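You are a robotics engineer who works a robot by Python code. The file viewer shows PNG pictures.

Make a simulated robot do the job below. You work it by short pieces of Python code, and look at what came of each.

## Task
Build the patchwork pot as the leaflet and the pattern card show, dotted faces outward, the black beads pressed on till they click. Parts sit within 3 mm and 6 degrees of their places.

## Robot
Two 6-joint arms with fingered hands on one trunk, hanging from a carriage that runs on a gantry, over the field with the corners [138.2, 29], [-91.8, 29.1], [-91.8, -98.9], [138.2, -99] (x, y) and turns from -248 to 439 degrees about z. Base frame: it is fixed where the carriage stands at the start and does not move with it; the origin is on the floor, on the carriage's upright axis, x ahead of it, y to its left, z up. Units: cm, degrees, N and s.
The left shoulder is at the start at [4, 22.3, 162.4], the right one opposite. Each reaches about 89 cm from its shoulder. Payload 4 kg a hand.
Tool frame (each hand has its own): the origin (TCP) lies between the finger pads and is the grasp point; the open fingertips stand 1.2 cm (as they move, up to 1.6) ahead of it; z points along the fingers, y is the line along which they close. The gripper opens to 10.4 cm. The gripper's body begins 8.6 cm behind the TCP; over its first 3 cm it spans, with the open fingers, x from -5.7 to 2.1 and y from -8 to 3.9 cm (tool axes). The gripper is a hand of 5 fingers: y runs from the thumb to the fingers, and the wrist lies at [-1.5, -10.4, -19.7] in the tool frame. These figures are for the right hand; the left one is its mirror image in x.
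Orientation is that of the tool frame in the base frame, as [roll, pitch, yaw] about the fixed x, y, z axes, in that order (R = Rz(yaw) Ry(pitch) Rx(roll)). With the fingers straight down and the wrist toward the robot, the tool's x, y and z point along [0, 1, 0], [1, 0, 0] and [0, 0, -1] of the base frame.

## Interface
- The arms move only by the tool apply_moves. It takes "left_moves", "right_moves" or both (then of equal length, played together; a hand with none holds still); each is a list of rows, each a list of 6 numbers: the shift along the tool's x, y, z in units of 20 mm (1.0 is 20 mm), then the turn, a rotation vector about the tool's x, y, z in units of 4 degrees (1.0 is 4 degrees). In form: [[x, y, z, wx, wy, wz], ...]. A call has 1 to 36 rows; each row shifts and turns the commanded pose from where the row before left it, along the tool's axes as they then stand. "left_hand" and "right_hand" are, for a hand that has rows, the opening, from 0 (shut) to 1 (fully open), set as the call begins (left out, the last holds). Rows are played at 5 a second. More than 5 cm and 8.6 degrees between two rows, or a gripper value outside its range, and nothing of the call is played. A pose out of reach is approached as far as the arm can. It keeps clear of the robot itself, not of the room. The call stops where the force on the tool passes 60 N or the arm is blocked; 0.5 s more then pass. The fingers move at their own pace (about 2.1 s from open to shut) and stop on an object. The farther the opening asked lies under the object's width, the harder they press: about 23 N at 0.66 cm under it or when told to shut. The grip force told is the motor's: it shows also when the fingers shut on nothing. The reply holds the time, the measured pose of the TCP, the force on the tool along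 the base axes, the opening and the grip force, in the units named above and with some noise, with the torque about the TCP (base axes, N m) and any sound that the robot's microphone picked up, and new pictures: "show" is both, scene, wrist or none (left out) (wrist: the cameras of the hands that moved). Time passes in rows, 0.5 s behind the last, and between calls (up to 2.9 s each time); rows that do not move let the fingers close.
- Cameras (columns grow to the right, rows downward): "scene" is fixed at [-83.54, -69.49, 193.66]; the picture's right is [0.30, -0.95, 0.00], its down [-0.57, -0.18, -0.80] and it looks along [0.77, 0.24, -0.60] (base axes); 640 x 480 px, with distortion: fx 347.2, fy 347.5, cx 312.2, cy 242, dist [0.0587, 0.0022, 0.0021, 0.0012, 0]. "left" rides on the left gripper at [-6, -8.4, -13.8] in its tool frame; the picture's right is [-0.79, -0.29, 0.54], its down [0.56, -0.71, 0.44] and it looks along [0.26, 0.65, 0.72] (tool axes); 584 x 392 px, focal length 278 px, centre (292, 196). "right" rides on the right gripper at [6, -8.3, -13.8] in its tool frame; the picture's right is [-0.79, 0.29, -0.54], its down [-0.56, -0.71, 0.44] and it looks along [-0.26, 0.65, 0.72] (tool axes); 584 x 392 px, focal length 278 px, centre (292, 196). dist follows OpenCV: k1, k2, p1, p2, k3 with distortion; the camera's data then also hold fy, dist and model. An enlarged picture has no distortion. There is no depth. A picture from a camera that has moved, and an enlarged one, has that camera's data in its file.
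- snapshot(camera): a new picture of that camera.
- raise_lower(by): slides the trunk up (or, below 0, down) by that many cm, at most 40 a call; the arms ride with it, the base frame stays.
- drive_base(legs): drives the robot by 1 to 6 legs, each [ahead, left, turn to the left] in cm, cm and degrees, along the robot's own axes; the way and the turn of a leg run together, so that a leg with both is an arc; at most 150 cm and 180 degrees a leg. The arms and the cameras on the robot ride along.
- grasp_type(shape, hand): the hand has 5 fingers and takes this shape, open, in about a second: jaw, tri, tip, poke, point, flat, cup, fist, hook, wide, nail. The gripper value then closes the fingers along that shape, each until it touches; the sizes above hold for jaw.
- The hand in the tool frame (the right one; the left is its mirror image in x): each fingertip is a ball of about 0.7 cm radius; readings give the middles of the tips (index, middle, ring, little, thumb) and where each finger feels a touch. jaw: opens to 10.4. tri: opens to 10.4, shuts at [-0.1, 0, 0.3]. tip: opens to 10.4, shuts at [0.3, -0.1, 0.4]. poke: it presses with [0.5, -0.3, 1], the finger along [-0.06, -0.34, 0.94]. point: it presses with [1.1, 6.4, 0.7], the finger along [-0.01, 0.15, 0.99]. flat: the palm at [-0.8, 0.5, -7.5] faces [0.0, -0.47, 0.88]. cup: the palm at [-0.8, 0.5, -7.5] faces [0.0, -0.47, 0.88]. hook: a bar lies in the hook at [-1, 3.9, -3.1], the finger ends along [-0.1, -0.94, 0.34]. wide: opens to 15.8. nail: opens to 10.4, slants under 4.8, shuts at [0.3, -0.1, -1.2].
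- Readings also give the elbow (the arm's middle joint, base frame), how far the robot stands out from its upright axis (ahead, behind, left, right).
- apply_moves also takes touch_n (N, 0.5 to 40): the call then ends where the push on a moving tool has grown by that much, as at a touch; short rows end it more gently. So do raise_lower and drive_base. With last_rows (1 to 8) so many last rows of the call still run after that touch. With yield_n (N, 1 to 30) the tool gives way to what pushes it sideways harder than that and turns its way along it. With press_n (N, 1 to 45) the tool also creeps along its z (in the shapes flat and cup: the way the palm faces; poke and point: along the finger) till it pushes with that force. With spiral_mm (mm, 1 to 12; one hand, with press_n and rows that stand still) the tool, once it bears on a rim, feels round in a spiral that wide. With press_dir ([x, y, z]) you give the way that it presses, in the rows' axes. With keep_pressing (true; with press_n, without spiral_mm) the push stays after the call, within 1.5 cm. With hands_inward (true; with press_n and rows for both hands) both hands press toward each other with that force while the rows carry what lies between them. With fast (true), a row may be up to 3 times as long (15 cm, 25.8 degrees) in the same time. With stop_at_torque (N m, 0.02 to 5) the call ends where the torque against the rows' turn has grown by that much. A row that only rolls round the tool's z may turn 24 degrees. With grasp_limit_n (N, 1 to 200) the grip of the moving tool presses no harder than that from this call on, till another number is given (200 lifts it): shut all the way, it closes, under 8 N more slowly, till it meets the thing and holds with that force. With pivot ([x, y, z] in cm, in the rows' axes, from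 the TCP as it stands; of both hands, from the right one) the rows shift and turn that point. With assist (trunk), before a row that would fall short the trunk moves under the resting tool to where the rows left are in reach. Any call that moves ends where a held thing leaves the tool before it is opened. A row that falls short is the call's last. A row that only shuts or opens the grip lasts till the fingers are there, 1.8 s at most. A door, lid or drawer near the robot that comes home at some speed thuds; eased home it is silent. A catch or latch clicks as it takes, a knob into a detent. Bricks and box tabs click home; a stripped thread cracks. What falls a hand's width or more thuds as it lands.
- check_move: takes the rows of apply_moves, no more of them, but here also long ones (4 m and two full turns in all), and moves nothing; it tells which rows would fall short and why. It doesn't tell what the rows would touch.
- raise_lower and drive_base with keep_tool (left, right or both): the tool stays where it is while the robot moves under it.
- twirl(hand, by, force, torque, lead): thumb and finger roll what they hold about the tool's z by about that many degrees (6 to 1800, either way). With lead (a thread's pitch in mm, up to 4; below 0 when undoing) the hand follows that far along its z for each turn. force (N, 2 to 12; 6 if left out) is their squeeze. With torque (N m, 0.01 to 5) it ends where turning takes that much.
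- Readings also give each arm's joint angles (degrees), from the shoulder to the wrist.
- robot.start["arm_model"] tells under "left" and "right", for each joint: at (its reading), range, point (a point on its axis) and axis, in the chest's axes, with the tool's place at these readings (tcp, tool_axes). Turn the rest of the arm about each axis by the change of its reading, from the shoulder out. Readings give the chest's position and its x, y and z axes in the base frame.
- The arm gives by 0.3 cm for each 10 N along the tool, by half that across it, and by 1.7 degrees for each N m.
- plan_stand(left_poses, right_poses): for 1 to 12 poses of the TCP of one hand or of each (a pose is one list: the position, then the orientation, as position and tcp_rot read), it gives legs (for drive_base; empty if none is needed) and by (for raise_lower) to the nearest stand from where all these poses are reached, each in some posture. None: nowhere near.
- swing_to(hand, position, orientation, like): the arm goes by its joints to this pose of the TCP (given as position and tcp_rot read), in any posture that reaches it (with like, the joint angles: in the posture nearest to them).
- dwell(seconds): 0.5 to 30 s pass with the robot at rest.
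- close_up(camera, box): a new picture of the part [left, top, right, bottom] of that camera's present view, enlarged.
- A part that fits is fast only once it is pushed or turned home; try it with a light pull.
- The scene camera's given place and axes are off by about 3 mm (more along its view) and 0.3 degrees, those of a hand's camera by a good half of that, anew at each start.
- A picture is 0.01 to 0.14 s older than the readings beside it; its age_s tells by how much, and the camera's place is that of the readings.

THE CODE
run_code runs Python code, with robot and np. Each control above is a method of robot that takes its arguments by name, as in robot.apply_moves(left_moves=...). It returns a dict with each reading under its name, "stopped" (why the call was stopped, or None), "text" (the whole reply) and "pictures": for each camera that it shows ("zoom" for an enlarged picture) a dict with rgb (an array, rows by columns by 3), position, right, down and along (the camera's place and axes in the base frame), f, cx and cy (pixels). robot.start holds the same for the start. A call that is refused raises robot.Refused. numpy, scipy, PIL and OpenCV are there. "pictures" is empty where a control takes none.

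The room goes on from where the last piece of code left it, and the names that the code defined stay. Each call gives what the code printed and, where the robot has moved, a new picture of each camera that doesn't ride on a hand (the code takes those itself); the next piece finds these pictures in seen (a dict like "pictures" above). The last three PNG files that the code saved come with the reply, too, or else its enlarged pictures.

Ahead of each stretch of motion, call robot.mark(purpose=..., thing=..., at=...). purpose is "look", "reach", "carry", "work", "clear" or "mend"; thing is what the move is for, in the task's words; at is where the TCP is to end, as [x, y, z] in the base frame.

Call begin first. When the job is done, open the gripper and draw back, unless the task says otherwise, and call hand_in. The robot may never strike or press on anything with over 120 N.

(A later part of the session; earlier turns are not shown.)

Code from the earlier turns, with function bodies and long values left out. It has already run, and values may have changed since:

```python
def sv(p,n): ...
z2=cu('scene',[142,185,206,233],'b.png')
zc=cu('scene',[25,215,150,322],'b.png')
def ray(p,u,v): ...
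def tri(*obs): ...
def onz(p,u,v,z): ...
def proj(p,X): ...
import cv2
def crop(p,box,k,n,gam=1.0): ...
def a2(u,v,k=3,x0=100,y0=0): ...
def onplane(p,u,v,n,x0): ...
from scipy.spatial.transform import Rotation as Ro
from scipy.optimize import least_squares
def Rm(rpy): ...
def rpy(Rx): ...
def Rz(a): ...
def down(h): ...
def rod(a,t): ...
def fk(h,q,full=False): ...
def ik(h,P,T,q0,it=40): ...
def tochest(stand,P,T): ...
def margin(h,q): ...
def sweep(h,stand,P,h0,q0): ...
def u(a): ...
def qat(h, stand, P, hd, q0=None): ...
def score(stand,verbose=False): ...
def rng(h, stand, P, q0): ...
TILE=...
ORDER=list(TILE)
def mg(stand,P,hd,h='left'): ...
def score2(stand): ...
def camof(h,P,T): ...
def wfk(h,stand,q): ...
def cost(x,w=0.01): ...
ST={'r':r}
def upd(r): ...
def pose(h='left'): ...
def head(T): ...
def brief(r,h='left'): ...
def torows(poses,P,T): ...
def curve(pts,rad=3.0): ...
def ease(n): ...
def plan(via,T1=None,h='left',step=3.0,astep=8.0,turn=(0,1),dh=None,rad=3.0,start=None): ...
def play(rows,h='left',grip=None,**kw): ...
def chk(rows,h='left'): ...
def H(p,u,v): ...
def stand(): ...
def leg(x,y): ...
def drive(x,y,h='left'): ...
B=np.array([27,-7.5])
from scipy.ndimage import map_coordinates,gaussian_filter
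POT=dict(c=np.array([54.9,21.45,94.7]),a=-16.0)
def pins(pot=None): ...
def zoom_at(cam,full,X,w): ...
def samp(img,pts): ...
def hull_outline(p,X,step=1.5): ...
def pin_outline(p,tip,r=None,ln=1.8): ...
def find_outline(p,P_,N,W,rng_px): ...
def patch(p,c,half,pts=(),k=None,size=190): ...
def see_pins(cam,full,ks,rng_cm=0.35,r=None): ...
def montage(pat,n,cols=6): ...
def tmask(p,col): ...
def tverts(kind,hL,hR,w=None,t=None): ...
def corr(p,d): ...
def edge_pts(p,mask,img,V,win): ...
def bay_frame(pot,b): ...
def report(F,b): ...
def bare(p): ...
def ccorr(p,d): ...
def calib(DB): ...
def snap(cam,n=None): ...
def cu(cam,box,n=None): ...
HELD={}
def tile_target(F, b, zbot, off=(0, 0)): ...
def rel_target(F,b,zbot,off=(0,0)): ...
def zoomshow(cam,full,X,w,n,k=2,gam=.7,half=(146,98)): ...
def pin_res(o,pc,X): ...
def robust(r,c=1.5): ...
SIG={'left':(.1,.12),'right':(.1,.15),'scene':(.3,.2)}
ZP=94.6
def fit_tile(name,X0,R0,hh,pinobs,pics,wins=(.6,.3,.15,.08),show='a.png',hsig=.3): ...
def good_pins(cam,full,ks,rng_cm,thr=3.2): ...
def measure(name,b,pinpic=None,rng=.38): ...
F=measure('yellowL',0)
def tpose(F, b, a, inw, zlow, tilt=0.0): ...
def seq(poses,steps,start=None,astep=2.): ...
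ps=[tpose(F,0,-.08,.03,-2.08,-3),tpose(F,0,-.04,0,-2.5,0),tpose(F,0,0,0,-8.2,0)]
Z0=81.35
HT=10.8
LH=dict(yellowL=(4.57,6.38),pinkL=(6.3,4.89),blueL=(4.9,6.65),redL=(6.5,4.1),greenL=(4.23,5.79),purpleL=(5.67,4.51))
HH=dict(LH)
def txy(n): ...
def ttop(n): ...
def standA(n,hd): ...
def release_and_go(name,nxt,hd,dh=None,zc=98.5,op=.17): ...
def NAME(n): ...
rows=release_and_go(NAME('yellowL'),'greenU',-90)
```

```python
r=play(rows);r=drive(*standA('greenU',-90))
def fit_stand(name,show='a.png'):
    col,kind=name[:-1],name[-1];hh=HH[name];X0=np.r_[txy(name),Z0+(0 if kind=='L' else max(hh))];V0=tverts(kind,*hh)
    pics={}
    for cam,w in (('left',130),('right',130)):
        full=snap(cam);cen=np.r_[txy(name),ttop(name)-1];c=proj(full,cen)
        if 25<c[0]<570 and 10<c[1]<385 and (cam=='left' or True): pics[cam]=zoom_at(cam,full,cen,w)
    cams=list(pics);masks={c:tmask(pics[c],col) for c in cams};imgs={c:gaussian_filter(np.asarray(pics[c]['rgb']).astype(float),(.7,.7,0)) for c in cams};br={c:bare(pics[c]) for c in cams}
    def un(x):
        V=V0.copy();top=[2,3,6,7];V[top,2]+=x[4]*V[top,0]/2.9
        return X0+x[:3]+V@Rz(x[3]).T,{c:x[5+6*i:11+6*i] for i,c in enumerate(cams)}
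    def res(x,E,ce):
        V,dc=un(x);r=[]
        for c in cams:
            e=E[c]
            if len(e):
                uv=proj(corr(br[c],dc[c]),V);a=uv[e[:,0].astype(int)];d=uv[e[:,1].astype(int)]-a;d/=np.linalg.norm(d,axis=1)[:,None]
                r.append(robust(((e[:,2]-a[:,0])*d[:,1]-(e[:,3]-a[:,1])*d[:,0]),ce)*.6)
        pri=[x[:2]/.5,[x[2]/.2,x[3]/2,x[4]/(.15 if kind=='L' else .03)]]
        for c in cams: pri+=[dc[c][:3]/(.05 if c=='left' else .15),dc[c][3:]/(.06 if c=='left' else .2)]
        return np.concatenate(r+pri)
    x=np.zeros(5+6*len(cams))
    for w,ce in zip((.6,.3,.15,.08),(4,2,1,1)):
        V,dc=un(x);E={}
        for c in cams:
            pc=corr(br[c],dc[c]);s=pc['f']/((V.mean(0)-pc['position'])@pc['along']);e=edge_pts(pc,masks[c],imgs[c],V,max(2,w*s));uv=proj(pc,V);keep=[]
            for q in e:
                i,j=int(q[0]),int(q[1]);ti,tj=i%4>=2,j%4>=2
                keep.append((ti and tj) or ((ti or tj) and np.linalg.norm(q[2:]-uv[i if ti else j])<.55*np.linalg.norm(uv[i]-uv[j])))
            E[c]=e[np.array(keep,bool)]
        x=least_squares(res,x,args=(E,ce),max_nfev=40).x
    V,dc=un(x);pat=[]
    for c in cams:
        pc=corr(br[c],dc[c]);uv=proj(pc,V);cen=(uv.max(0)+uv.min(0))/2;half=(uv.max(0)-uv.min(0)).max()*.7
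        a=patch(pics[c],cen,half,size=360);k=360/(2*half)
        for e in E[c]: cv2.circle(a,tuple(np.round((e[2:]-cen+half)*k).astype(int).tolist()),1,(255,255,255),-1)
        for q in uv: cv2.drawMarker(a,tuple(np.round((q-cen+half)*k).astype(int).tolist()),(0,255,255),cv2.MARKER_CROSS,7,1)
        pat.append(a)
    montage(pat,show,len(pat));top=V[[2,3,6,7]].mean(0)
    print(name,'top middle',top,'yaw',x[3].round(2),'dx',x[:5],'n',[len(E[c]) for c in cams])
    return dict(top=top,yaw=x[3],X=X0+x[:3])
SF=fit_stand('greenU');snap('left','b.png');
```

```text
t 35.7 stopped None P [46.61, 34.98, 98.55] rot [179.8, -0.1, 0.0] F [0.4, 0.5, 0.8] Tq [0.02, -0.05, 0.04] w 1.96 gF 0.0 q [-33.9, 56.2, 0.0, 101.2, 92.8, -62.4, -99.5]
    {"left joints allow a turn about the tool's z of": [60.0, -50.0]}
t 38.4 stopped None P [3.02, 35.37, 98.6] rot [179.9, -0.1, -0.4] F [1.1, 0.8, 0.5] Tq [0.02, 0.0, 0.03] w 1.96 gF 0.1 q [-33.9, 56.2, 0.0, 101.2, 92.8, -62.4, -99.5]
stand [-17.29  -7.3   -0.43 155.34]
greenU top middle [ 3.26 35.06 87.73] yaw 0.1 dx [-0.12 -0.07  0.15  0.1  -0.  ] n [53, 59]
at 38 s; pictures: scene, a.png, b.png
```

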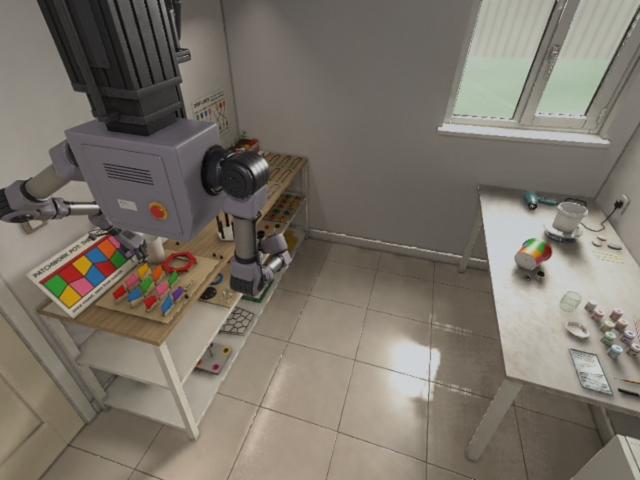

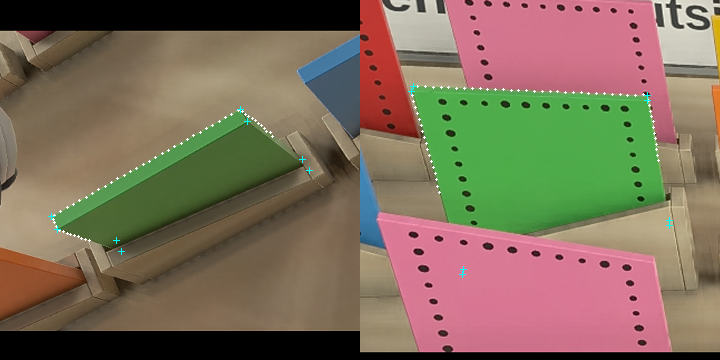

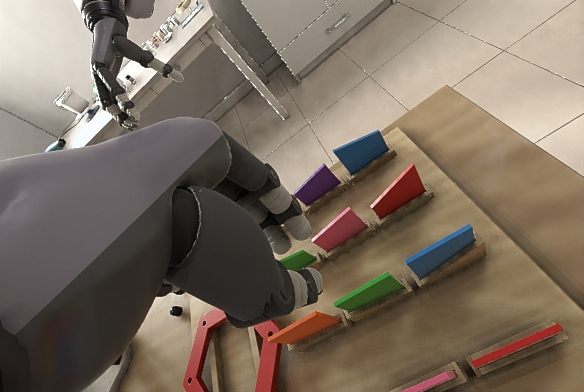

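```python
def pick(name,SF,hd,depth=.9):
    T=down(hd+SF['yaw']);G=SF['top']-[0,0,depth]+T@[0,.2,0]
    rows=plan([G+[0,0,3.5],G],T,step=2.0,turn=(0,.6));r=play(rows)
    r=play([[0]*6]*2,grip=0.0,grasp_limit_n=12)
    P,T=pose();HELD.clear();HELD.update(X=T.T@(SF['X']-P),R=T.T@Rz(SF['yaw']),hh=HH[name],hsig=.3)
    t=r.get('left_touch');return t is not None and t[0] is not None and t[1] is not None and t[4] is not None
def carry_rows(name,b,Bs,dh=None):
    P,T=pose();Fd=dict(pot=POT,kind=name[-1],hh=HELD['hh']);P1,T1=tpose(Fd,b,0,0,1.3)
    robot.mark(purpose='carry',thing=NAME(name),at=[float(P1[0]),float(P1[1]),91.3])
    tg=P1-np.r_[Bs-stand()[:2],0];via=[P[0],P[1],P1[2]-3];f,Ls=curve([P,via,tg],3.0)
    rows=plan([via,tg],T1,turn=(min(.6,7.5/Ls),1),step=2.6,dh=dh);print(len(rows));r=robot.check_move(left_moves=rows[:36]);print(r['text'][:300].split('left fingertips')[0])
    return rows,'every row is in reach' in r['text']
ok=pick('greenU',SF,-90);print(ok)
if ok:
    rows,ok=carry_rows('greenU',0,B)
    if ok:
        r=play(rows);r=drive(*B);F=measure('greenU',0)
```

```text
t 41.1 stopped None P [3.39, 34.8, 86.92] rot [-179.9, 0.2, 0.1] F [0.1, 0.2, 0.4] Tq [0.02, 0.0, 0.01] w 1.96 gF 0.1 q [-15.0, 34.0, 0.0, 72.6, 76.3, -73.1, -115.9]
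    {"left joints allow a turn about the tool's z of": [70.0, -80.0]}
t 43.0 stopped None P [3.42, 34.78, 86.93] rot [-180.0, 0.2, 0.1] F [-0.2, 0.3, 0.1] Tq [-0.05, 0.01, 0.02] w 0.02 gF 12.2 q [-15.0, 34.0, 0.0, 72.6, 76.3, -73.1, -115.9]
    {'left_mean force': [0.03, -0.1, 0.32], 'left_touch': [[-0.58, 0.06, 0.42], [0.98, 0.05, 0.33], None, None, [-0.01, -0.32, 0.36]], 'right_mean force': [0.14, 0.1, -0.27], "left joints allow a turn about the tool's z of": [70.0, -80.0]}
True
14
every row is in reach

t 46.3 stopped None P [9.18, 15.56, 101.06] rot [-179.9, 0.3, -15.3] F [0.1, 1.5, -1.2] Tq [-0.01, -0.01, 0.01] w 0.03 gF 12.2 q [-14.7, 13.6, 0.0, 115.2, 50.9, -103.4, -91.1]
    {'left_touch': [[-0.53, 0.11, 0.43], [1.03, 0.05, 0.3], None, None, [0.02, -0.32, 0.27]], "left joints allow a turn about the tool's z of": [10.0, -100.0]}
t 49.3 stopped None P [53.77, 15.42, 101.03] rot [-179.9, 0.2, -15.4] F [-0.9, 0.1, 0.2] Tq [0.02, -0.01, -0.03] w 0.03 gF 11.6 q [-14.7, 13.7, 0.0, 115.0, 51.0, -103.4, -91.2]
    {'left_touch': [[-0.67, 0.07, 0.39], [1.1, -0.02, 0.28], None, None, [0.01, -0.28, 0.3]]}
stand [ 27.29  -7.57  -0.52 155.39]
left pins [(3, [-0.1, -0.01], 4.7, ''), (4, [-0.09, 0.02], 5.0, ''), (5, [-0.07, 0.03], 4.7, '')]
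right pins [(0, [-0.22, -0.17], 3.5, ''), (1, [-0.26, -0.04], 3.9, ''), (2, [0.39, -0.39], 1.0, 'X'), (3, [-0.3, -0.09], 3.9, ''), (4, [-0.23, -0.04], 4.8, ''), (5, [-0.19, 0.02], 4.1, '')]
pot [55.07 21.48 94.6 ] -15.03 pin res [('l3', [-0.4, 0.5]), ('l4', [-0.2, -0.2]), ('l5', [-0.8, 0.3]), ('r0', [0.8, 1.2]), ('r1', [0.2, -1.5]), ('r3', [-0.9, 0.6]), ('r4', [-2.2, -0.2]), ('r5', [-0.7, -1.9])] h [6.37 4.58] n [86, 102]
cam corr {'left': [-0.13, 0.0, 0.02, 0.02, -0.12, -0.04], 'right': [0.13, 0.01, -0.02, -0.08, 0.19, -0.15]}
tile corners in bay frame (along, inward, z rel. pin tips): [[-2.54, 0.3, 0.93], [3.2, 0.32, 2.8], [3.14, -0.08, 7.36], [-2.62, -0.27, 7.27]] rot [ 5.11 -0.81  1.88]
in tool [-0.06 -0.04 -0.89]
at 49 s; pictures: scene, a.png
```

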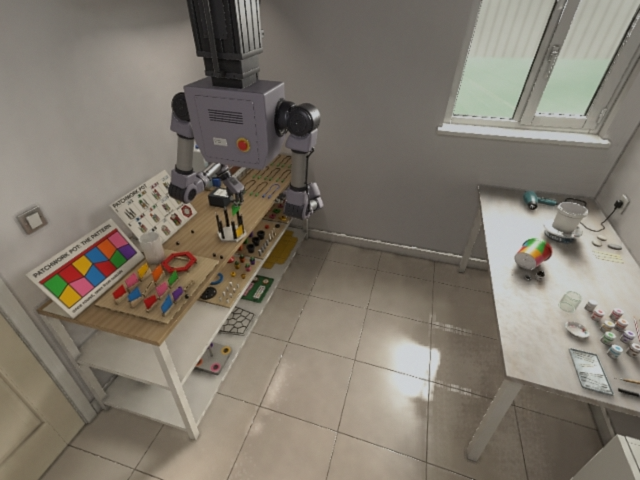

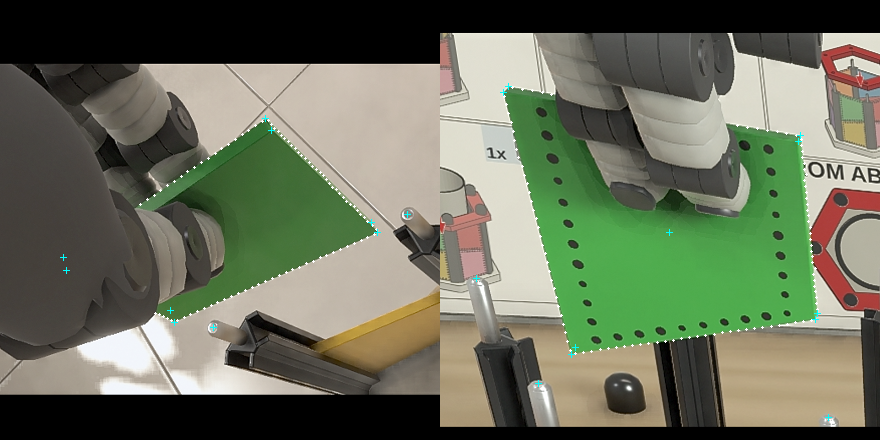

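```python
def lowside(F,tilt=0):
    V=tverts(F['kind'],*F['hh'])@Ro.from_rotvec([0,np.radians(tilt),0]).as_matrix().T
    return (-1 if V[0,2]<V[1,2] else 1),abs(V[0,2]-V[1,2])
def approach(F,b,tilt=0):
    s,dz=lowside(F,tilt)
    ps=[tpose(F,b,-s*.08,0,.5,tilt),tpose(F,b,-s*.08,0,-1.45,tilt)]
    return play(seq(ps,[.5,.5],astep=2.5),touch_n=3)
r=approach(F,0);F=measure('greenU',0)
```

```text
t 51.6 stopped None P [53.57, 15.62, 98.69] rot [175.0, 0.9, -17.3] F [-0.3, -0.9, 0.5] Tq [0.03, 0.0, 0.03] w 0.03 gF 12.4 q [-12.8, 15.5, 0.0, 107.3, 56.9, -101.6, -95.9]
    {'left_touch': [[-0.6, 0.09, 0.4], [1.05, 0.0, 0.35], None, None, [-0.06, -0.29, 0.36]], "left joints allow a turn about the tool's z of": [10.0, -110.0]}
left pins [(3, [-0.02, -0.04], 3.7, ''), (4, [-0.03, -0.02], 5.0, ''), (5, [-0.03, -0.0], 4.6, '')]
right pins [(0, [-0.21, 0.06], 3.5, ''), (1, [-0.23, -0.08], 3.8, ''), (2, [0.05, 0.25], 1.8, 'X'), (3, [-0.25, -0.06], 4.0, ''), (4, [-0.22, -0.04], 5.1, ''), (5, [-0.19, 0.02], 4.1, '')]
pot [54.98 21.48 94.61] -14.92 pin res [('l3', [-0.3, 0.4]), ('l4', [-0.7, -0.5]), ('l5', [-0.2, 0.7]), ('r0', [0.5, -2.3]), ('r1', [0.2, 0.1]), ('r3', [-0.7, 0.3]), ('r4', [-1.4, 0.1]), ('r5', [-0.5, -1.5])] h [6.38 4.58] n [86, 102]
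cam corr {'left': [-0.09, 0.01, -0.03, 0.01, -0.06, -0.06], 'right': [0.09, -0.01, -0.0, -0.03, 0.06, -0.05]}
tile corners in bay frame (along, inward, z rel. pin tips): [[-2.8, -0.01, -1.45], [2.97, -0.01, 0.36], [2.96, -0.02, 4.93], [-2.81, -0.02, 4.93]] rot [ 0.11 -0.04  0.05]
in tool [-0.08  0.04 -0.85]
at 52 s; pictures: scene, a.png
```

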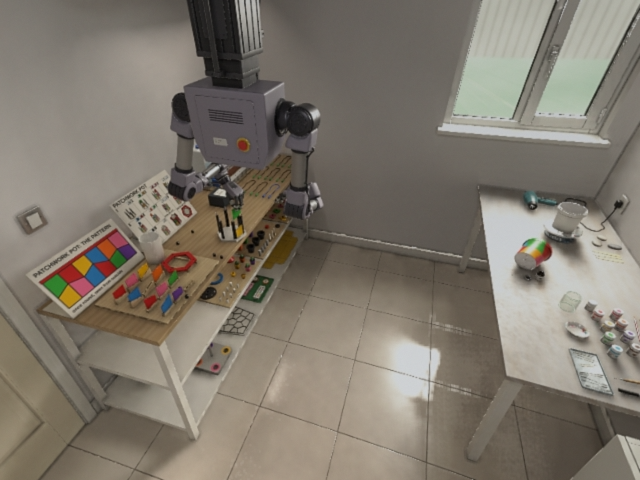

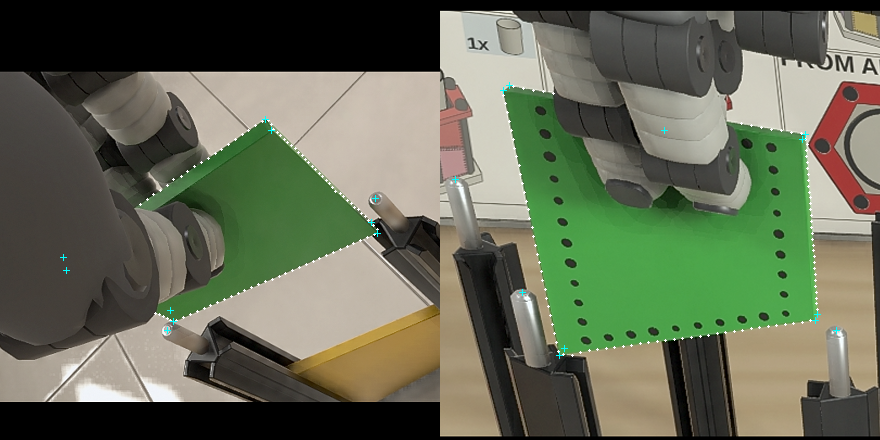

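```python
def insert(F,b,tilt=0,zend=None,bias=.09):
    s,dz=lowside(F,tilt);kind=F['kind']
    if kind=='U':
        zend=-2.35-max(F['hh'])-.05
        ps=[tpose(F,b,-s*.08,0,-2.2),tpose(F,b,s*bias,0,min(-2.5,-1.5-dz)),tpose(F,b,s*bias,0,-2.3-dz),tpose(F,b,0,0,-3.3-dz),tpose(F,b,0,0,zend)];st=[.35,.4,.35,.5,.5]
    else:
        pe=tpose(F,b,0,0,-8);zend=-8+(91.3-pe[0][2])
        ps=[tpose(F,b,-s*.08,0,-2.05,tilt),tpose(F,b,s*bias,0,-2.15,tilt),tpose(F,b,s*bias*.7,0,-2.6,tilt*.3),tpose(F,b,0,0,-3.3,0),tpose(F,b,0,0,zend,0)];st=[.3,.2,.25,.4,.5]
    r=play(seq(ps,st,astep=1.5),touch_n=3);print('target z',ps[-1][0][2].round(2));return r
def potview(n='b.png',k=1.3):
    full=snap('right');p=zoom_at('right',full,POT['c']-[0,0,5.5],250);crop(p,[60,0,524,392],k,n,.85);return p
r=insert(F,0);potview();
```

```text
t 56.4 stopped stopped in row 20 (left hand): the force on the tool changed by as much as was asked; the commanded pose now lies on the row's line, as far along as the tool got P [53.65, 15.72, 91.67] rot [175.0, 0.9, -17.3] F [-0.8, 0.0, 1.1] Tq [0.01, -0.02, 0.02] w 0.07 gF 12.5 q [-9.3, 11.6, 0.0, 91.1, 51.4, -95.3, -107.3]
    {'left_touch': [[-0.65, 0.08, 0.34], [0.92, -0.04, 0.3], None, None, [0.02, -0.38, 0.34]], "left joints allow a turn about the tool's z of": [40.0, -120.0], 'stopped in row 20 (left hand)': "the force on the tool changed by as much as was asked; the commanded pose now lies on the row's line, as far along as the tool got"}
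target z 91.36
at 56 s; pictures: scene, b.png
```

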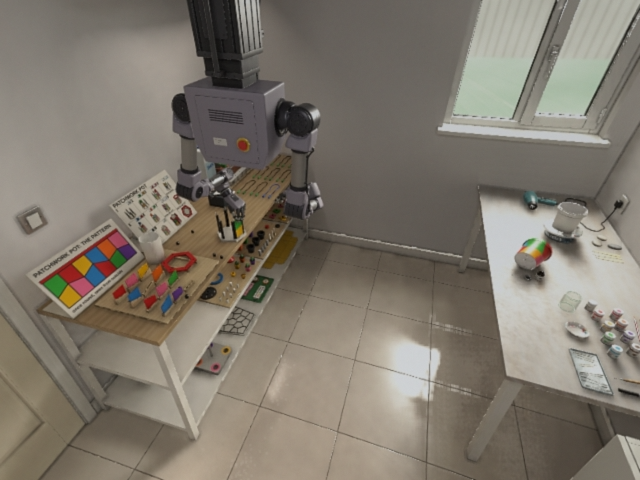

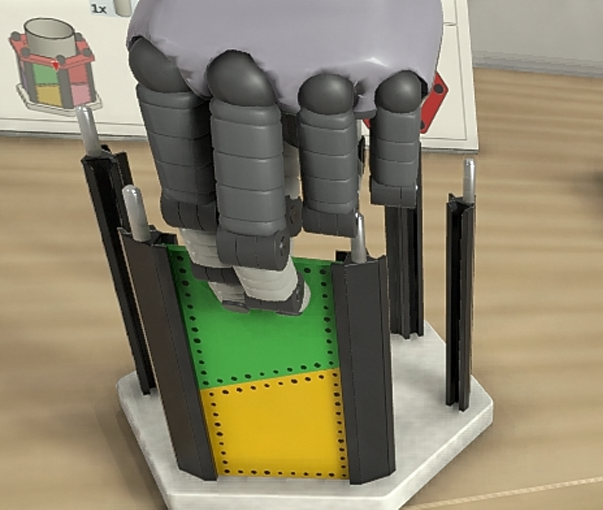

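```python
HT=10.95
def setHH():
    for n in LH: HH[n]=LH[n]
    for i in range(6): HH[ORDER[2*i+1]]=tuple(HT-np.array(LH[ORDER[2*i]]))
setHH()
def next_tile(prev,nxt,hd,dh=None):
    P,T=pose();robot.mark(purpose='clear',thing=NAME(prev),at=[float(P[0]),float(P[1]),97.0])
    r=play([[0]*6]*2,grip=.17);print(r.get('left_touch'),r.get('sound'))
    P,T=pose();A=standA(nxt,hd);zc=98.5;tg=np.r_[txy(nxt),zc]+np.r_[stand()[:2]-A,0]
    robot.mark(purpose='reach',thing=NAME(nxt),at=[*map(float,txy(nxt)),float(ttop(nxt)-.9)])
    f,Ls=curve([P,[P[0],P[1],zc+.3],tg],2.0);t0=min(.8,(97-P[2])/Ls)
    if dh is None: dh=(hd-head(T)+180)%360-180
    if abs(dh)>30 or Ls<14:
        P1=np.r_[P[:2],96.8];rows=plan([P1],T,step=2.0)[:-1];Pn,Tn=P,T
        for row in rows: Pn=Pn+Tn@np.array(row[:3])*2
        rows+=plan([[P[0],P[1],zc+.2],tg],down(hd),rad=2.0,step=2.6,dh=dh,start=(Pn,Tn))
    else: rows=plan([[P[0],P[1],zc+.3],tg],down(hd),turn=(t0,1),rad=2.0,step=2.4,dh=dh)
    c=robot.check_move(left_moves=rows[:36]);print(len(rows),c['text'][:300].split('left fingertips')[0])
    if 'every row is in reach' not in c['text']: return None
    r=play(rows)
    if r['stopped']: return None
    potview('b.png',1.0);r=drive(*A);return fit_stand(nxt)
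SF=next_tile('greenU','pinkL',-90)
```

```text
t 58.1 stopped None P [53.41, 15.58, 91.59] rot [175.0, 0.9, -17.3] F [-0.2, 0.0, -0.1] Tq [0.02, -0.02, -0.01] w 1.89 gF 0.0 q [-9.5, 11.5, 0.0, 91.2, 51.4, -95.2, -107.3]
    {'left_mean force': [0.18, 0.27, 0.43], 'right_mean force': [0.12, -0.06, -0.13], "left joints allow a turn about the tool's z of": [40.0, -120.0]}
None None
10 every row is in reach

t 60.5 stopped None P [47.34, 27.2, 98.27] rot [-180.0, 0.1, -0.1] F [0.8, 0.4, -0.8] Tq [0.0, 0.0, 0.03] w 1.89 gF 0.1 q [-34.2, 44.5, 0.0, 112.0, 76.5, -66.4, -87.8]
    {"left joints allow a turn about the tool's z of": [50.0, -230.0]}
t 63.4 stopped None P [2.69, 27.2, 98.35] rot [-180.0, 0.1, -0.1] F [-0.3, 0.6, -0.3] Tq [-0.02, -0.04, 0.02] w 1.89 gF 0.1 q [-34.1, 44.5, 0.0, 112.0, 76.4, -66.5, -87.9]
stand [-17.3   -7.41  -0.42 155.49]
pinkL top middle [ 3.37 27.2  86.98] yaw 0.06 dx [-0.01 -0.13  0.03  0.06  0.02] n [43, 61]
at 63 s; pictures: scene, b.png, a.png
```

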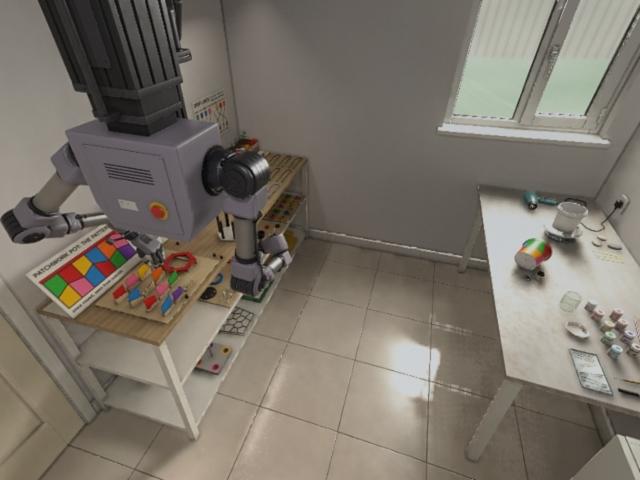

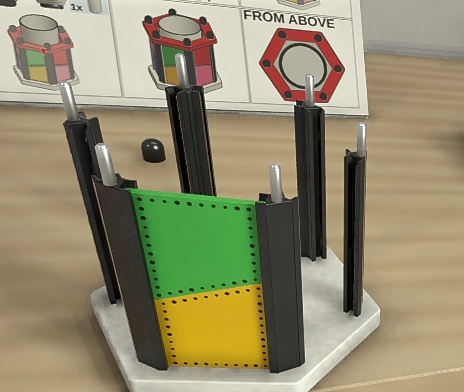

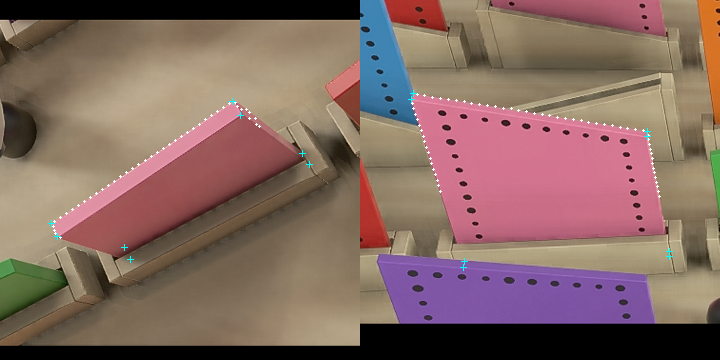

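```python
def fetch(name,SF,hd,b,Bs,dh=None):
    if not pick(name,SF,hd): print('grip not confirmed');return None
    rows,ok=carry_rows(name,b,Bs,dh)
    if not ok: return None
    r=play(rows)
    if r['stopped']: return None
    r=drive(*Bs);return measure(name,b)
F=fetch('pinkL',SF,-90,1,B)
```

```text
t 66.0 stopped None P [3.46, 27.22, 86.0] rot [-180.0, 0.0, -0.1] F [-0.7, -0.4, -0.5] Tq [-0.03, -0.01, -0.03] w 1.89 gF 0.0 q [-17.9, 25.7, 0.0, 81.8, 66.2, -72.2, -108.5]
    {"left joints allow a turn about the tool's z of": [80.0, -90.0]}
t 67.5 stopped None P [3.42, 27.21, 86.0] rot [-180.0, 0.1, -0.1] F [0.5, -0.2, -0.5] Tq [-0.02, 0.01, -0.02] w 0.18 gF 11.9 q [-17.9, 25.7, 0.0, 81.8, 66.2, -72.2, -108.5]
    {'left_mean force': [-0.09, -0.01, 0.23], 'left_touch': [[-0.56, 0.12, 0.33], [0.99, 0.12, 0.35], None, None, [0.0, -0.31, 0.19]], 'right_mean force': [-0.08, 0.04, 0.11], "left joints allow a turn about the tool's z of": [80.0, -90.0]}
12
every row is in reach

t 70.3 stopped None P [14.92, 17.16, 100.83] rot [179.9, 0.2, 44.8] F [-0.1, -0.2, 0.2] Tq [0.03, -0.02, 0.0] w 0.2 gF 11.9 q [-22.8, 14.1, 0.0, 118.1, 37.2, -65.9, -42.3]
    {'left_touch': [[-0.63, 0.06, 0.3], [0.98, 0.04, 0.34], None, None, [-0.01, -0.4, 0.17]], "left joints allow a turn about the tool's z of": [70.0, -50.0]}
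t 73.2 stopped None P [59.12, 17.52, 100.74] rot [179.9, 0.2, 45.3] F [0.2, -0.4, -0.7] Tq [-0.04, 0.01, 0.01] w 0.2 gF 11.6 q [-22.8, 14.1, 0.0, 118.1, 37.2, -65.9, -42.4]
    {'left_touch': [[-0.56, 0.07, 0.35], [0.99, -0.01, 0.27], None, None, [0.07, -0.4, 0.15]]}
stand [ 27.26  -7.38   0.01 155.38]
left pins [(0, [-0.14, -0.13], 3.1, 'X'), (4, [-0.23, -0.16], 4.0, ''), (5, [-0.18, -0.12], 4.3, '')]
right pins [(0, [-0.01, -0.03], 3.7, ''), (1, [0.25, 0.39], 0.8, 'X'), (2, [-0.02, -0.16], 5.4, ''), (3, [-0.01, -0.11], 4.1, ''), (4, [0.02, -0.09], 4.8, ''), (5, [0.02, 0.1], 3.9, '')]
pot [55.11 21.46 94.6 ] -14.85 pin res [('l4', [0.2, -0.0]), ('l5', [-0.2, 0.1]), ('r0', [0.4, -1.0]), ('r2', [-0.2, 1.1]), ('r3', [0.5, 0.4]), ('r4', [-0.7, 0.2]), ('r5', [0.3, -4.0])] h [6.41 5.01] n [90, 89]
cam corr {'left': [-0.07, 0.05, -0.01, 0.03, -0.01, -0.03], 'right': [0.07, -0.05, 0.0, -0.11, -0.07, -0.04]}
tile corners in bay frame (along, inward, z rel. pin tips): [[-3.18, 0.5, 1.63], [2.59, 0.64, 1.47], [2.74, 0.38, 6.47], [-2.99, 0.16, 8.03]] rot [3.03 1.67 1.38]
in tool [-0.31 -0.24  4.59]
at 73 s; pictures: scene, a.png
```

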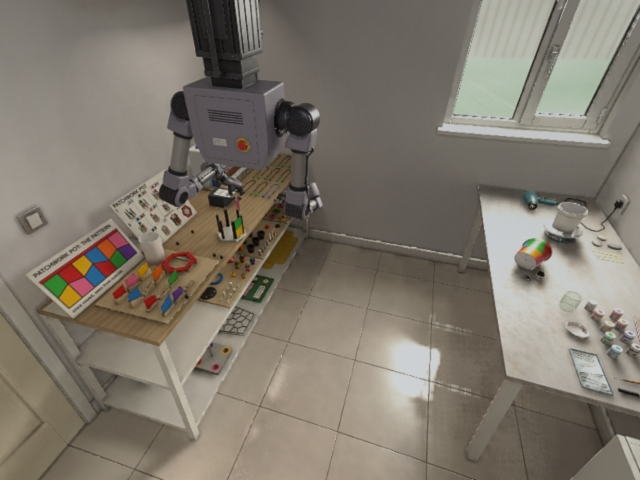

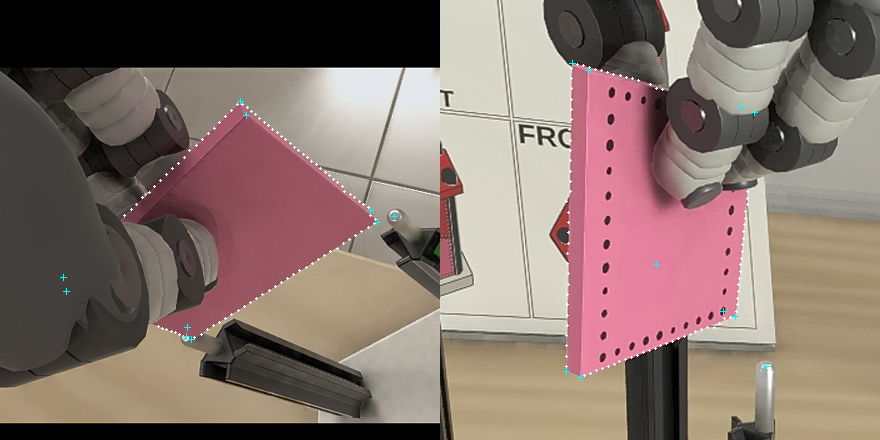

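```python
r=approach(F,1,-4);F=measure('pinkL',1)
```

```text
t 75.7 stopped None P [59.18, 17.11, 97.9] rot [177.1, -5.5, 44.0] F [0.8, 0.3, 0.0] Tq [0.01, 0.04, 0.0] w 0.2 gF 12.0 q [-24.5, 11.0, 0.0, 113.9, 36.3, -57.1, -51.8]
    {'left_touch': [[-0.66, 0.05, 0.31], [1.02, -0.02, 0.25], None, None, [0.04, -0.45, 0.23]], "left joints allow a turn about the tool's z of": [90.0, -50.0]}
left pins [(0, [0.06, 0.03], 4.8, ''), (4, [0.15, 0.04], 4.3, ''), (5, [0.11, 0.02], 3.8, '')]
right pins [(0, [-0.34, 0.15], 3.5, 'X'), (1, [0.08, -0.26], 3.1, 'X'), (2, [-0.17, -0.18], 5.3, ''), (3, [-0.18, -0.14], 4.1, ''), (4, [-0.16, -0.11], 4.8, ''), (5, [-0.15, -0.02], 4.2, '')]
pot [54.98 21.46 94.61] -14.85 pin res [('l0', [-0.2, 1.0]), ('l4', [0.1, 0.3]), ('l5', [-0.0, -1.6]), ('r2', [0.2, 0.8]), ('r3', [0.4, 0.3]), ('r4', [-1.0, 0.1]), ('r5', [0.7, -1.9])] h [6.41 5.02] n [90, 86]
cam corr {'left': [0.01, 0.01, -0.04, -0.06, -0.0, 0.01], 'right': [-0.0, -0.01, -0.01, -0.12, 0.04, -0.01]}
tile corners in bay frame (along, inward, z rel. pin tips): [[-2.82, -0.03, -1.53], [2.94, -0.01, -1.12], [2.59, -0.02, 3.88], [-3.27, -0.05, 4.87]] rot [ 0.2  -4.    0.21]
in tool [-0.26 -0.3   4.6 ]
at 76 s; pictures: scene, a.png
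```

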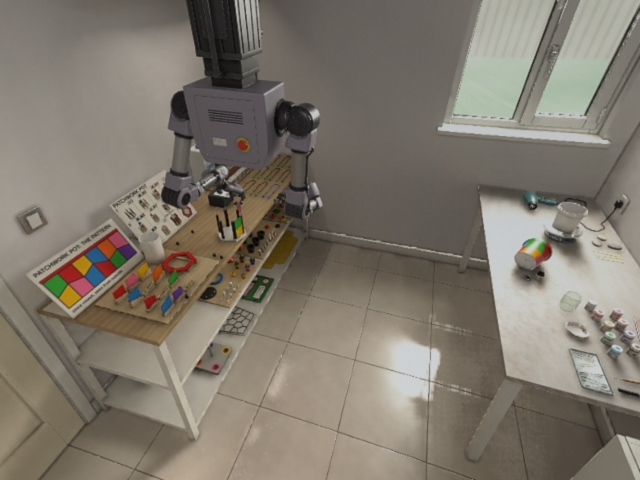

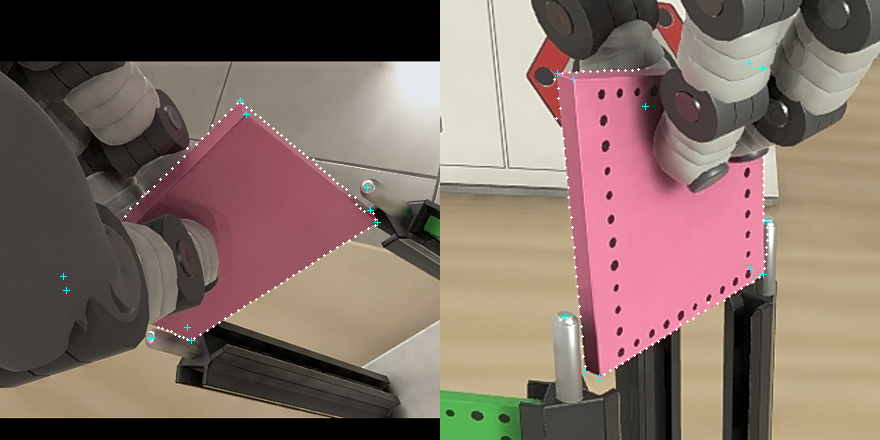

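```python
def insert(F,b,tilt=0,zend=None,bias=.08):
    s,dz=lowside(F,tilt);kind=F['kind']
    if kind=='U':
        zend=-2.1-max(F['hh'])
        ps=[tpose(F,b,-s*.08,0,-2.2),tpose(F,b,s*bias,0,min(-2.5,-1.5-dz)),tpose(F,b,s*bias,0,-2.3-dz),tpose(F,b,0,0,-3.3-dz),tpose(F,b,0,0,zend)];st=[.35,.4,.35,.5,.5]
    else:
        pe=tpose(F,b,0,0,-8);zend=-8+(91.35-pe[0][2])
        ps=[tpose(F,b,-s*.08,0,-2.03,tilt),tpose(F,b,s*bias,0,-2.1,tilt),tpose(F,b,s*bias*.7,0,-2.55,tilt*.3),tpose(F,b,0,0,-3.3,0),tpose(F,b,0,0,zend,0)];st=[.3,.2,.25,.4,.5]
    r=play(seq(ps,st,astep=1.5),touch_n=3);print('target z',ps[-1][0][2].round(2));return r
r=insert(F,1,-4);potview();LH['pinkL']=tuple(F['hh']);setHH()
```

```text
t 79.9 stopped None P [59.36, 17.4, 91.28] rot [176.5, -1.5, 43.9] F [-0.6, 0.2, 0.2] Tq [0.02, 0.0, 0.01] w 0.2 gF 11.7 q [-19.6, 11.3, 0.0, 98.9, 44.6, -52.2, -59.6]
    {'left_touch': [[-0.66, 0.07, 0.39], [0.92, -0.04, 0.27], None, None, [-0.09, -0.41, 0.33]], "left joints allow a turn about the tool's z of": [120.0, -80.0]}
target z 91.35
at 80 s; pictures: scene, b.png
```

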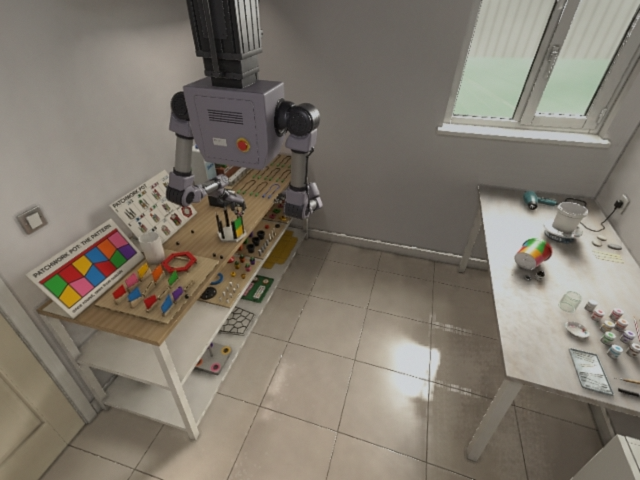

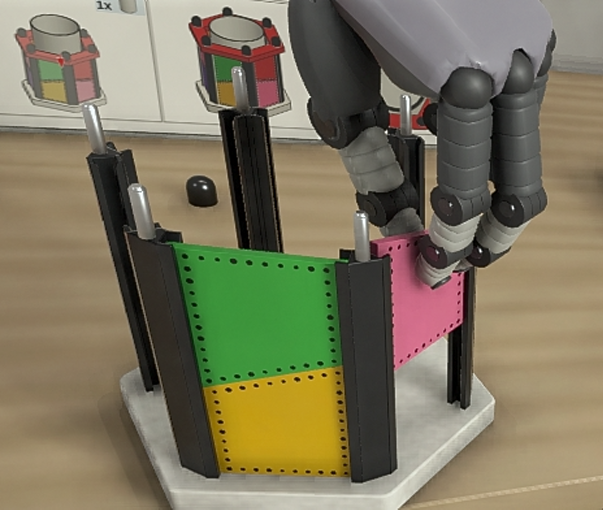

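```python
bl=onz(zc,258,459,80.5);br_=onz(zc,562,198,80.5);print(bl,br_)
print('card top',onplane(zc,55,264,[1,0,0],bl),onplane(zc,415,16,[1,0,0],br_))
print('table back corner',onz(zc,105,420,80.5),'wall/table',onz(z2,505,22,80.5))
for nm,y0 in (('redU',-7.5),):
  for z in (98.5,86.5):
    s=(txy(nm)[0]-20,y0,0,155.4);q,e=qat('left',s,np.r_[txy(nm),z],-90);P_,T_,pts=wfk('left',s,q);print(z,q.round(),round(e,2),pts[2:].round(1).tolist())
print(ST['r']['stands out'],ST['r']['left_elbow'])
```

```text
[-17.74  54.43  80.5 ] [22.96 52.82 80.5 ]
card top [-17.74  66.06 101.67] [ 22.96  63.86 102.72]
table back corner [-18.24  72.36  80.5 ] wall/table [98.07 73.38 80.5 ]
98.5 [-25.  54.   0.  61. -77.  75.  44.] 0.02 [[-25.8, 42.6, 135.8], [-21.2, 48.6, 128.8], [-2.5, 53.4, 118.2], [-2.5, 50.1, 113.8]]
86.5 [  -3.   38.    0.   49.   80.  -78. -132.] 0.0 [[-18.5, 35.8, 128.0], [-13.5, 41.2, 120.8], [-2.5, 53.4, 106.2], [-2.5, 50.1, 101.8]]
[43.8, 10.4, 39.4, 28.3] [22.94, 21.73, 122.44]
at 80 s; pictures: none, as the robot has not moved
```

```python
def standA(n,hd):
    x,y=txy(n)
    return np.array([x-22,max(-7.5,y-41) if hd<0 else max(-12.5,y-48)])
SF=next_tile('pinkL','redU',-90)
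```

```text
t 81.5 stopped None P [59.35, 17.38, 91.29] rot [176.5, -1.5, 43.9] F [0.0, -0.2, -0.2] Tq [0.0, 0.02, 0.01] w 1.75 gF 0.0 q [-19.6, 11.3, 0.0, 98.9, 44.6, -52.2, -59.5]
    {'left_mean force': [-0.29, -0.14, 0.19], 'right_mean force': [-0.06, -0.15, -0.01], "left joints allow a turn about the tool's z of": [120.0, -80.0]}
None None
13 every row is in reach

t 84.6 stopped None P [49.41, 33.86, 98.71] rot [-179.8, -0.2, -0.3] F [0.0, -0.4, 0.8] Tq [-0.02, 0.0, -0.04] w 1.75 gF 0.0 q [-29.3, 52.1, 0.0, 102.2, 87.5, -66.9, -95.7]
    {"left joints allow a turn about the tool's z of": [60.0, -230.0]}
t 87.9 stopped None P [-4.38, 43.05, 98.77] rot [-179.6, -0.1, 0.1] F [0.7, 0.1, 0.2] Tq [0.01, 0.0, -0.03] w 1.75 gF 0.1 q [-29.3, 52.1, 0.0, 102.3, 87.4, -66.9, -95.5]
stand [-26.09   1.53   0.45 155.37]
redU top middle [-4.09 42.88 87.34] yaw -0.09 dx [-0.05 -0.05  0.06 -0.09  0.02] n [52, 59]
at 88 s; pictures: scene, b.png, a.png
```

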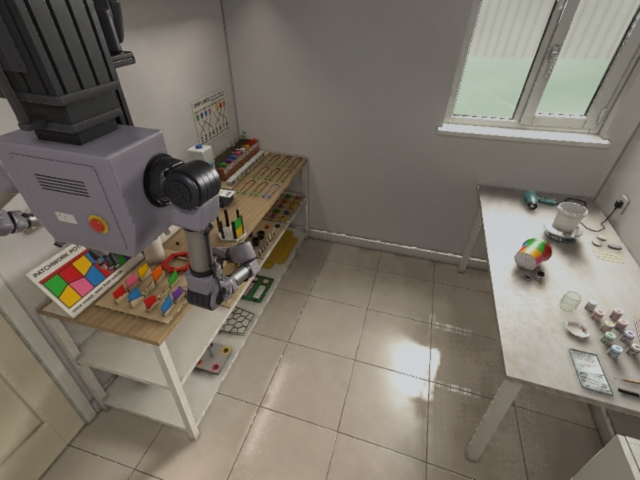

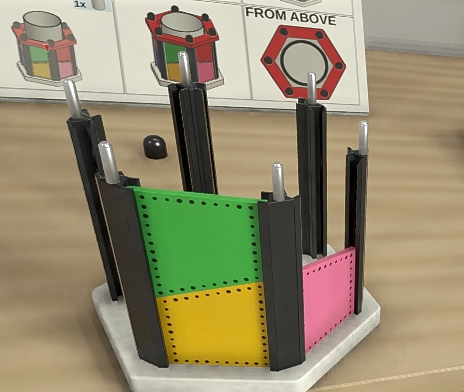

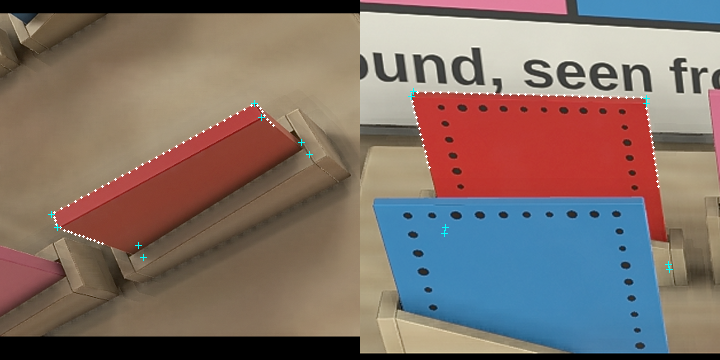

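```python
F=fetch('redU',SF,-90,1,B)
```

```text
t 90.5 stopped None P [-4.02, 42.64, 86.39] rot [-179.9, -0.1, 0.2] F [0.3, 0.3, -0.6] Tq [0.0, -0.03, 0.0] w 1.75 gF 0.1 q [-11.1, 31.1, 0.0, 70.7, 72.4, -74.7, -115.5]
    {"left joints allow a turn about the tool's z of": [70.0, -90.0]}
t 91.8 stopped None P [-4.01, 42.66, 86.39] rot [-179.9, -0.1, 0.2] F [-0.3, -0.1, 0.0] Tq [0.01, -0.03, -0.04] w 0.03 gF 12.3 q [-11.1, 31.1, 0.0, 70.7, 72.4, -74.8, -115.6]
    {'left_mean force': [-0.32, 0.11, 0.32], 'left_touch': [[-0.57, 0.21, 0.32], [1.07, 0.2, 0.42], None, None, [-0.04, -0.23, 0.26]], 'right_mean force': [-0.05, -0.1, 0.2], "left joints allow a turn about the tool's z of": [70.0, -90.0]}
14
every row is in reach

t 95.1 stopped None P [6.4, 26.3, 101.1] rot [-179.8, 0.2, 45.1] F [0.4, -1.1, -1.0] Tq [-0.02, 0.01, 0.04] w 0.0 gF 11.6 q [-21.0, 12.7, 0.0, 117.7, 36.3, -68.2, -42.9]
    {'left_touch': [[-0.57, 0.26, 0.42], [0.98, 0.11, 0.44], None, None, [0.06, -0.24, 0.3]], "left joints allow a turn about the tool's z of": [70.0, -50.0]}
t 98.3 stopped None P [59.26, 17.19, 100.92] rot [-179.8, 0.2, 44.9] F [0.3, 1.0, -0.2] Tq [0.02, 0.0, -0.02] w 0.0 gF 12.4 q [-21.0, 12.8, 0.0, 117.7, 36.4, -68.1, -42.9]
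    {'left_touch': [[-0.62, 0.19, 0.45], [0.99, 0.11, 0.5], None, None, [0.12, -0.28, 0.36]]}
stand [ 26.62  -7.57   0.36 155.41]
left pins [(0, [-0.04, 0.01], 4.0, ''), (4, [-0.13, -0.0], 4.1, ''), (5, [-0.11, 0.0], 4.2, '')]
right pins [(0, [-0.03, -0.04], 3.7, ''), (1, [-0.06, 0.4], 1.3, 'X'), (2, [-0.0, -0.15], 5.3, ''), (3, [-0.02, -0.25], 4.1, ''), (4, [0.02, -0.11], 4.6, ''), (5, [-0.01, -0.02], 4.0, '')]
pot [55.08 21.56 94.59] -14.92 pin res [('l0', [-0.0, -3.4]), ('l4', [-0.3, -0.5]), ('l5', [0.1, 0.8]), ('r0', [-0.4, -0.9]), ('r2', [-0.2, 1.1]), ('r3', [0.3, 3.9]), ('r4', [-0.5, 0.9]), ('r5', [-0.2, -1.3])] h [4.61 5.98] n [78, 73]
cam corr {'left': [-0.08, 0.04, -0.02, 0.12, -0.19, -0.03], 'right': [0.08, -0.03, 0.06, -0.14, 0.1, -0.05]}
tile corners in bay frame (along, inward, z rel. pin tips): [[-3.32, -0.01, 2.81], [2.45, 0.42, 1.54], [2.38, -0.02, 7.5], [-3.38, -0.34, 7.41]] rot [ 4.18 -0.82  3.26]
in tool [-0.36  0.09 -1.12]
at 98 s; pictures: scene, a.png
```

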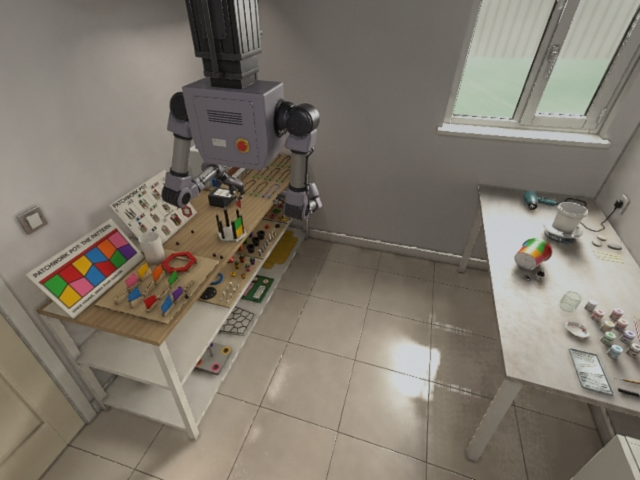

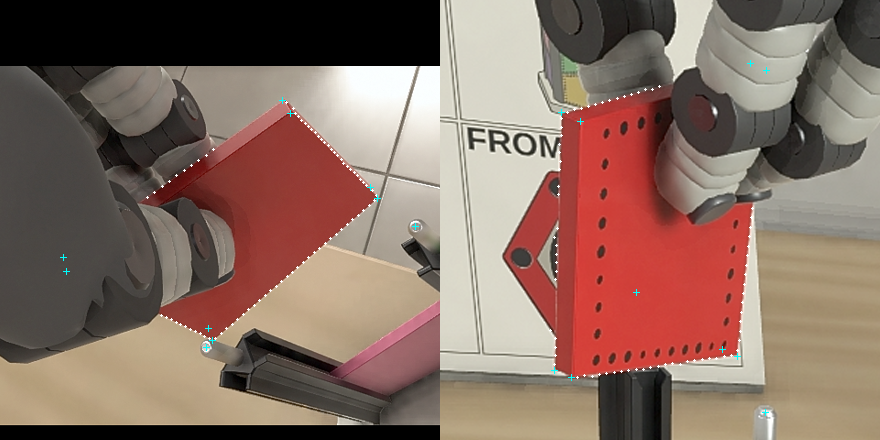

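```python
r=approach(F,1);F=measure('redU',1)
```

```text
t 100.6 stopped None P [59.5, 17.48, 98.19] rot [175.8, 0.8, 41.6] F [0.4, 0.3, 1.5] Tq [0.03, -0.04, -0.02] w 0.0 gF 11.8 q [-20.7, 16.1, 0.0, 111.1, 46.4, -61.4, -51.0]
    {'left_touch': [[-0.63, 0.17, 0.36], [1.02, 0.12, 0.37], None, None, [0.14, -0.26, 0.27]], "left joints allow a turn about the tool's z of": [80.0, -70.0]}
left pins [(0, [-0.03, -0.04], 4.6, ''), (4, [-0.02, -0.06], 4.1, ''), (5, [-0.02, -0.06], 5.1, '')]
right pins [(0, [-0.17, -0.13], 3.6, ''), (1, [0.3, -0.34], 2.3, 'X'), (2, [0.02, -0.15], 5.3, ''), (3, [-0.02, -0.26], 4.1, ''), (4, [0.02, -0.11], 4.8, ''), (5, [0.01, -0.04], 4.0, '')]
pot [55.08 21.55 94.61] -14.9 pin res [('l0', [0.5, 0.4]), ('l4', [0.3, 0.2]), ('l5', [-0.8, -0.5]), ('r0', [18.3, -0.2]), ('r2', [-0.3, 0.1]), ('r3', [0.3, 2.8]), ('r4', [-0.4, -0.0]), ('r5', [0.3, -1.8])] h [4.61 5.98] n [79, 79]
cam corr {'left': [-0.03, 0.02, -0.04, 0.03, -0.07, -0.06], 'right': [0.03, -0.02, 0.0, -0.15, 0.08, 0.05]}
tile corners in bay frame (along, inward, z rel. pin tips): [[-2.95, -0.06, -0.07], [2.82, -0.04, -1.44], [2.82, -0.04, 4.54], [-2.95, -0.06, 4.54]] rot [-0.02  0.03  0.18]
in tool [-0.31  0.09 -0.95]
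at 101 s; pictures: scene, a.png
```

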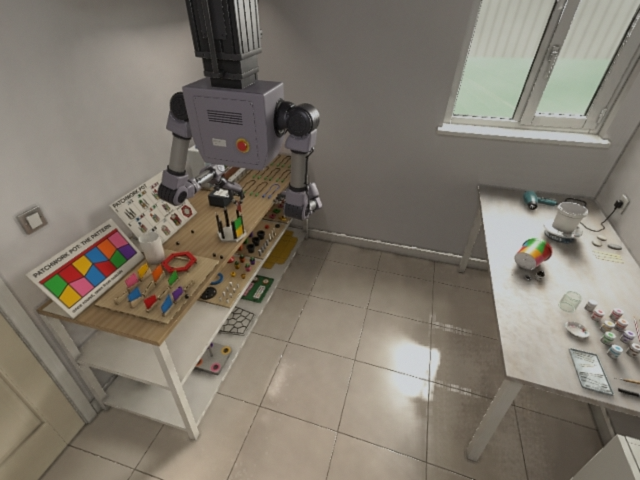

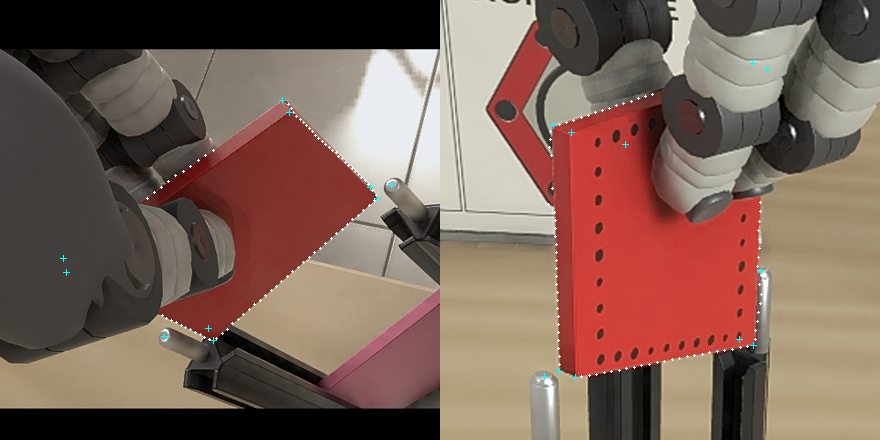

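```python
r=insert(F,1);potview();
```

```text
t 104.6 stopped None P [59.51, 17.64, 91.56] rot [175.8, 0.7, 41.6] F [-1.2, -0.1, 1.6] Tq [0.0, 0.01, -0.01] w 0.0 gF 11.3 q [-16.9, 13.1, 0.0, 96.8, 49.3, -55.4, -61.6]
    {'left_touch': [[-0.62, 0.15, 0.38], [1.02, 0.09, 0.31], None, None, [0.12, -0.27, 0.25]], "left joints allow a turn about the tool's z of": [120.0, -90.0]}
target z 91.55
at 105 s; pictures: scene, b.png
```

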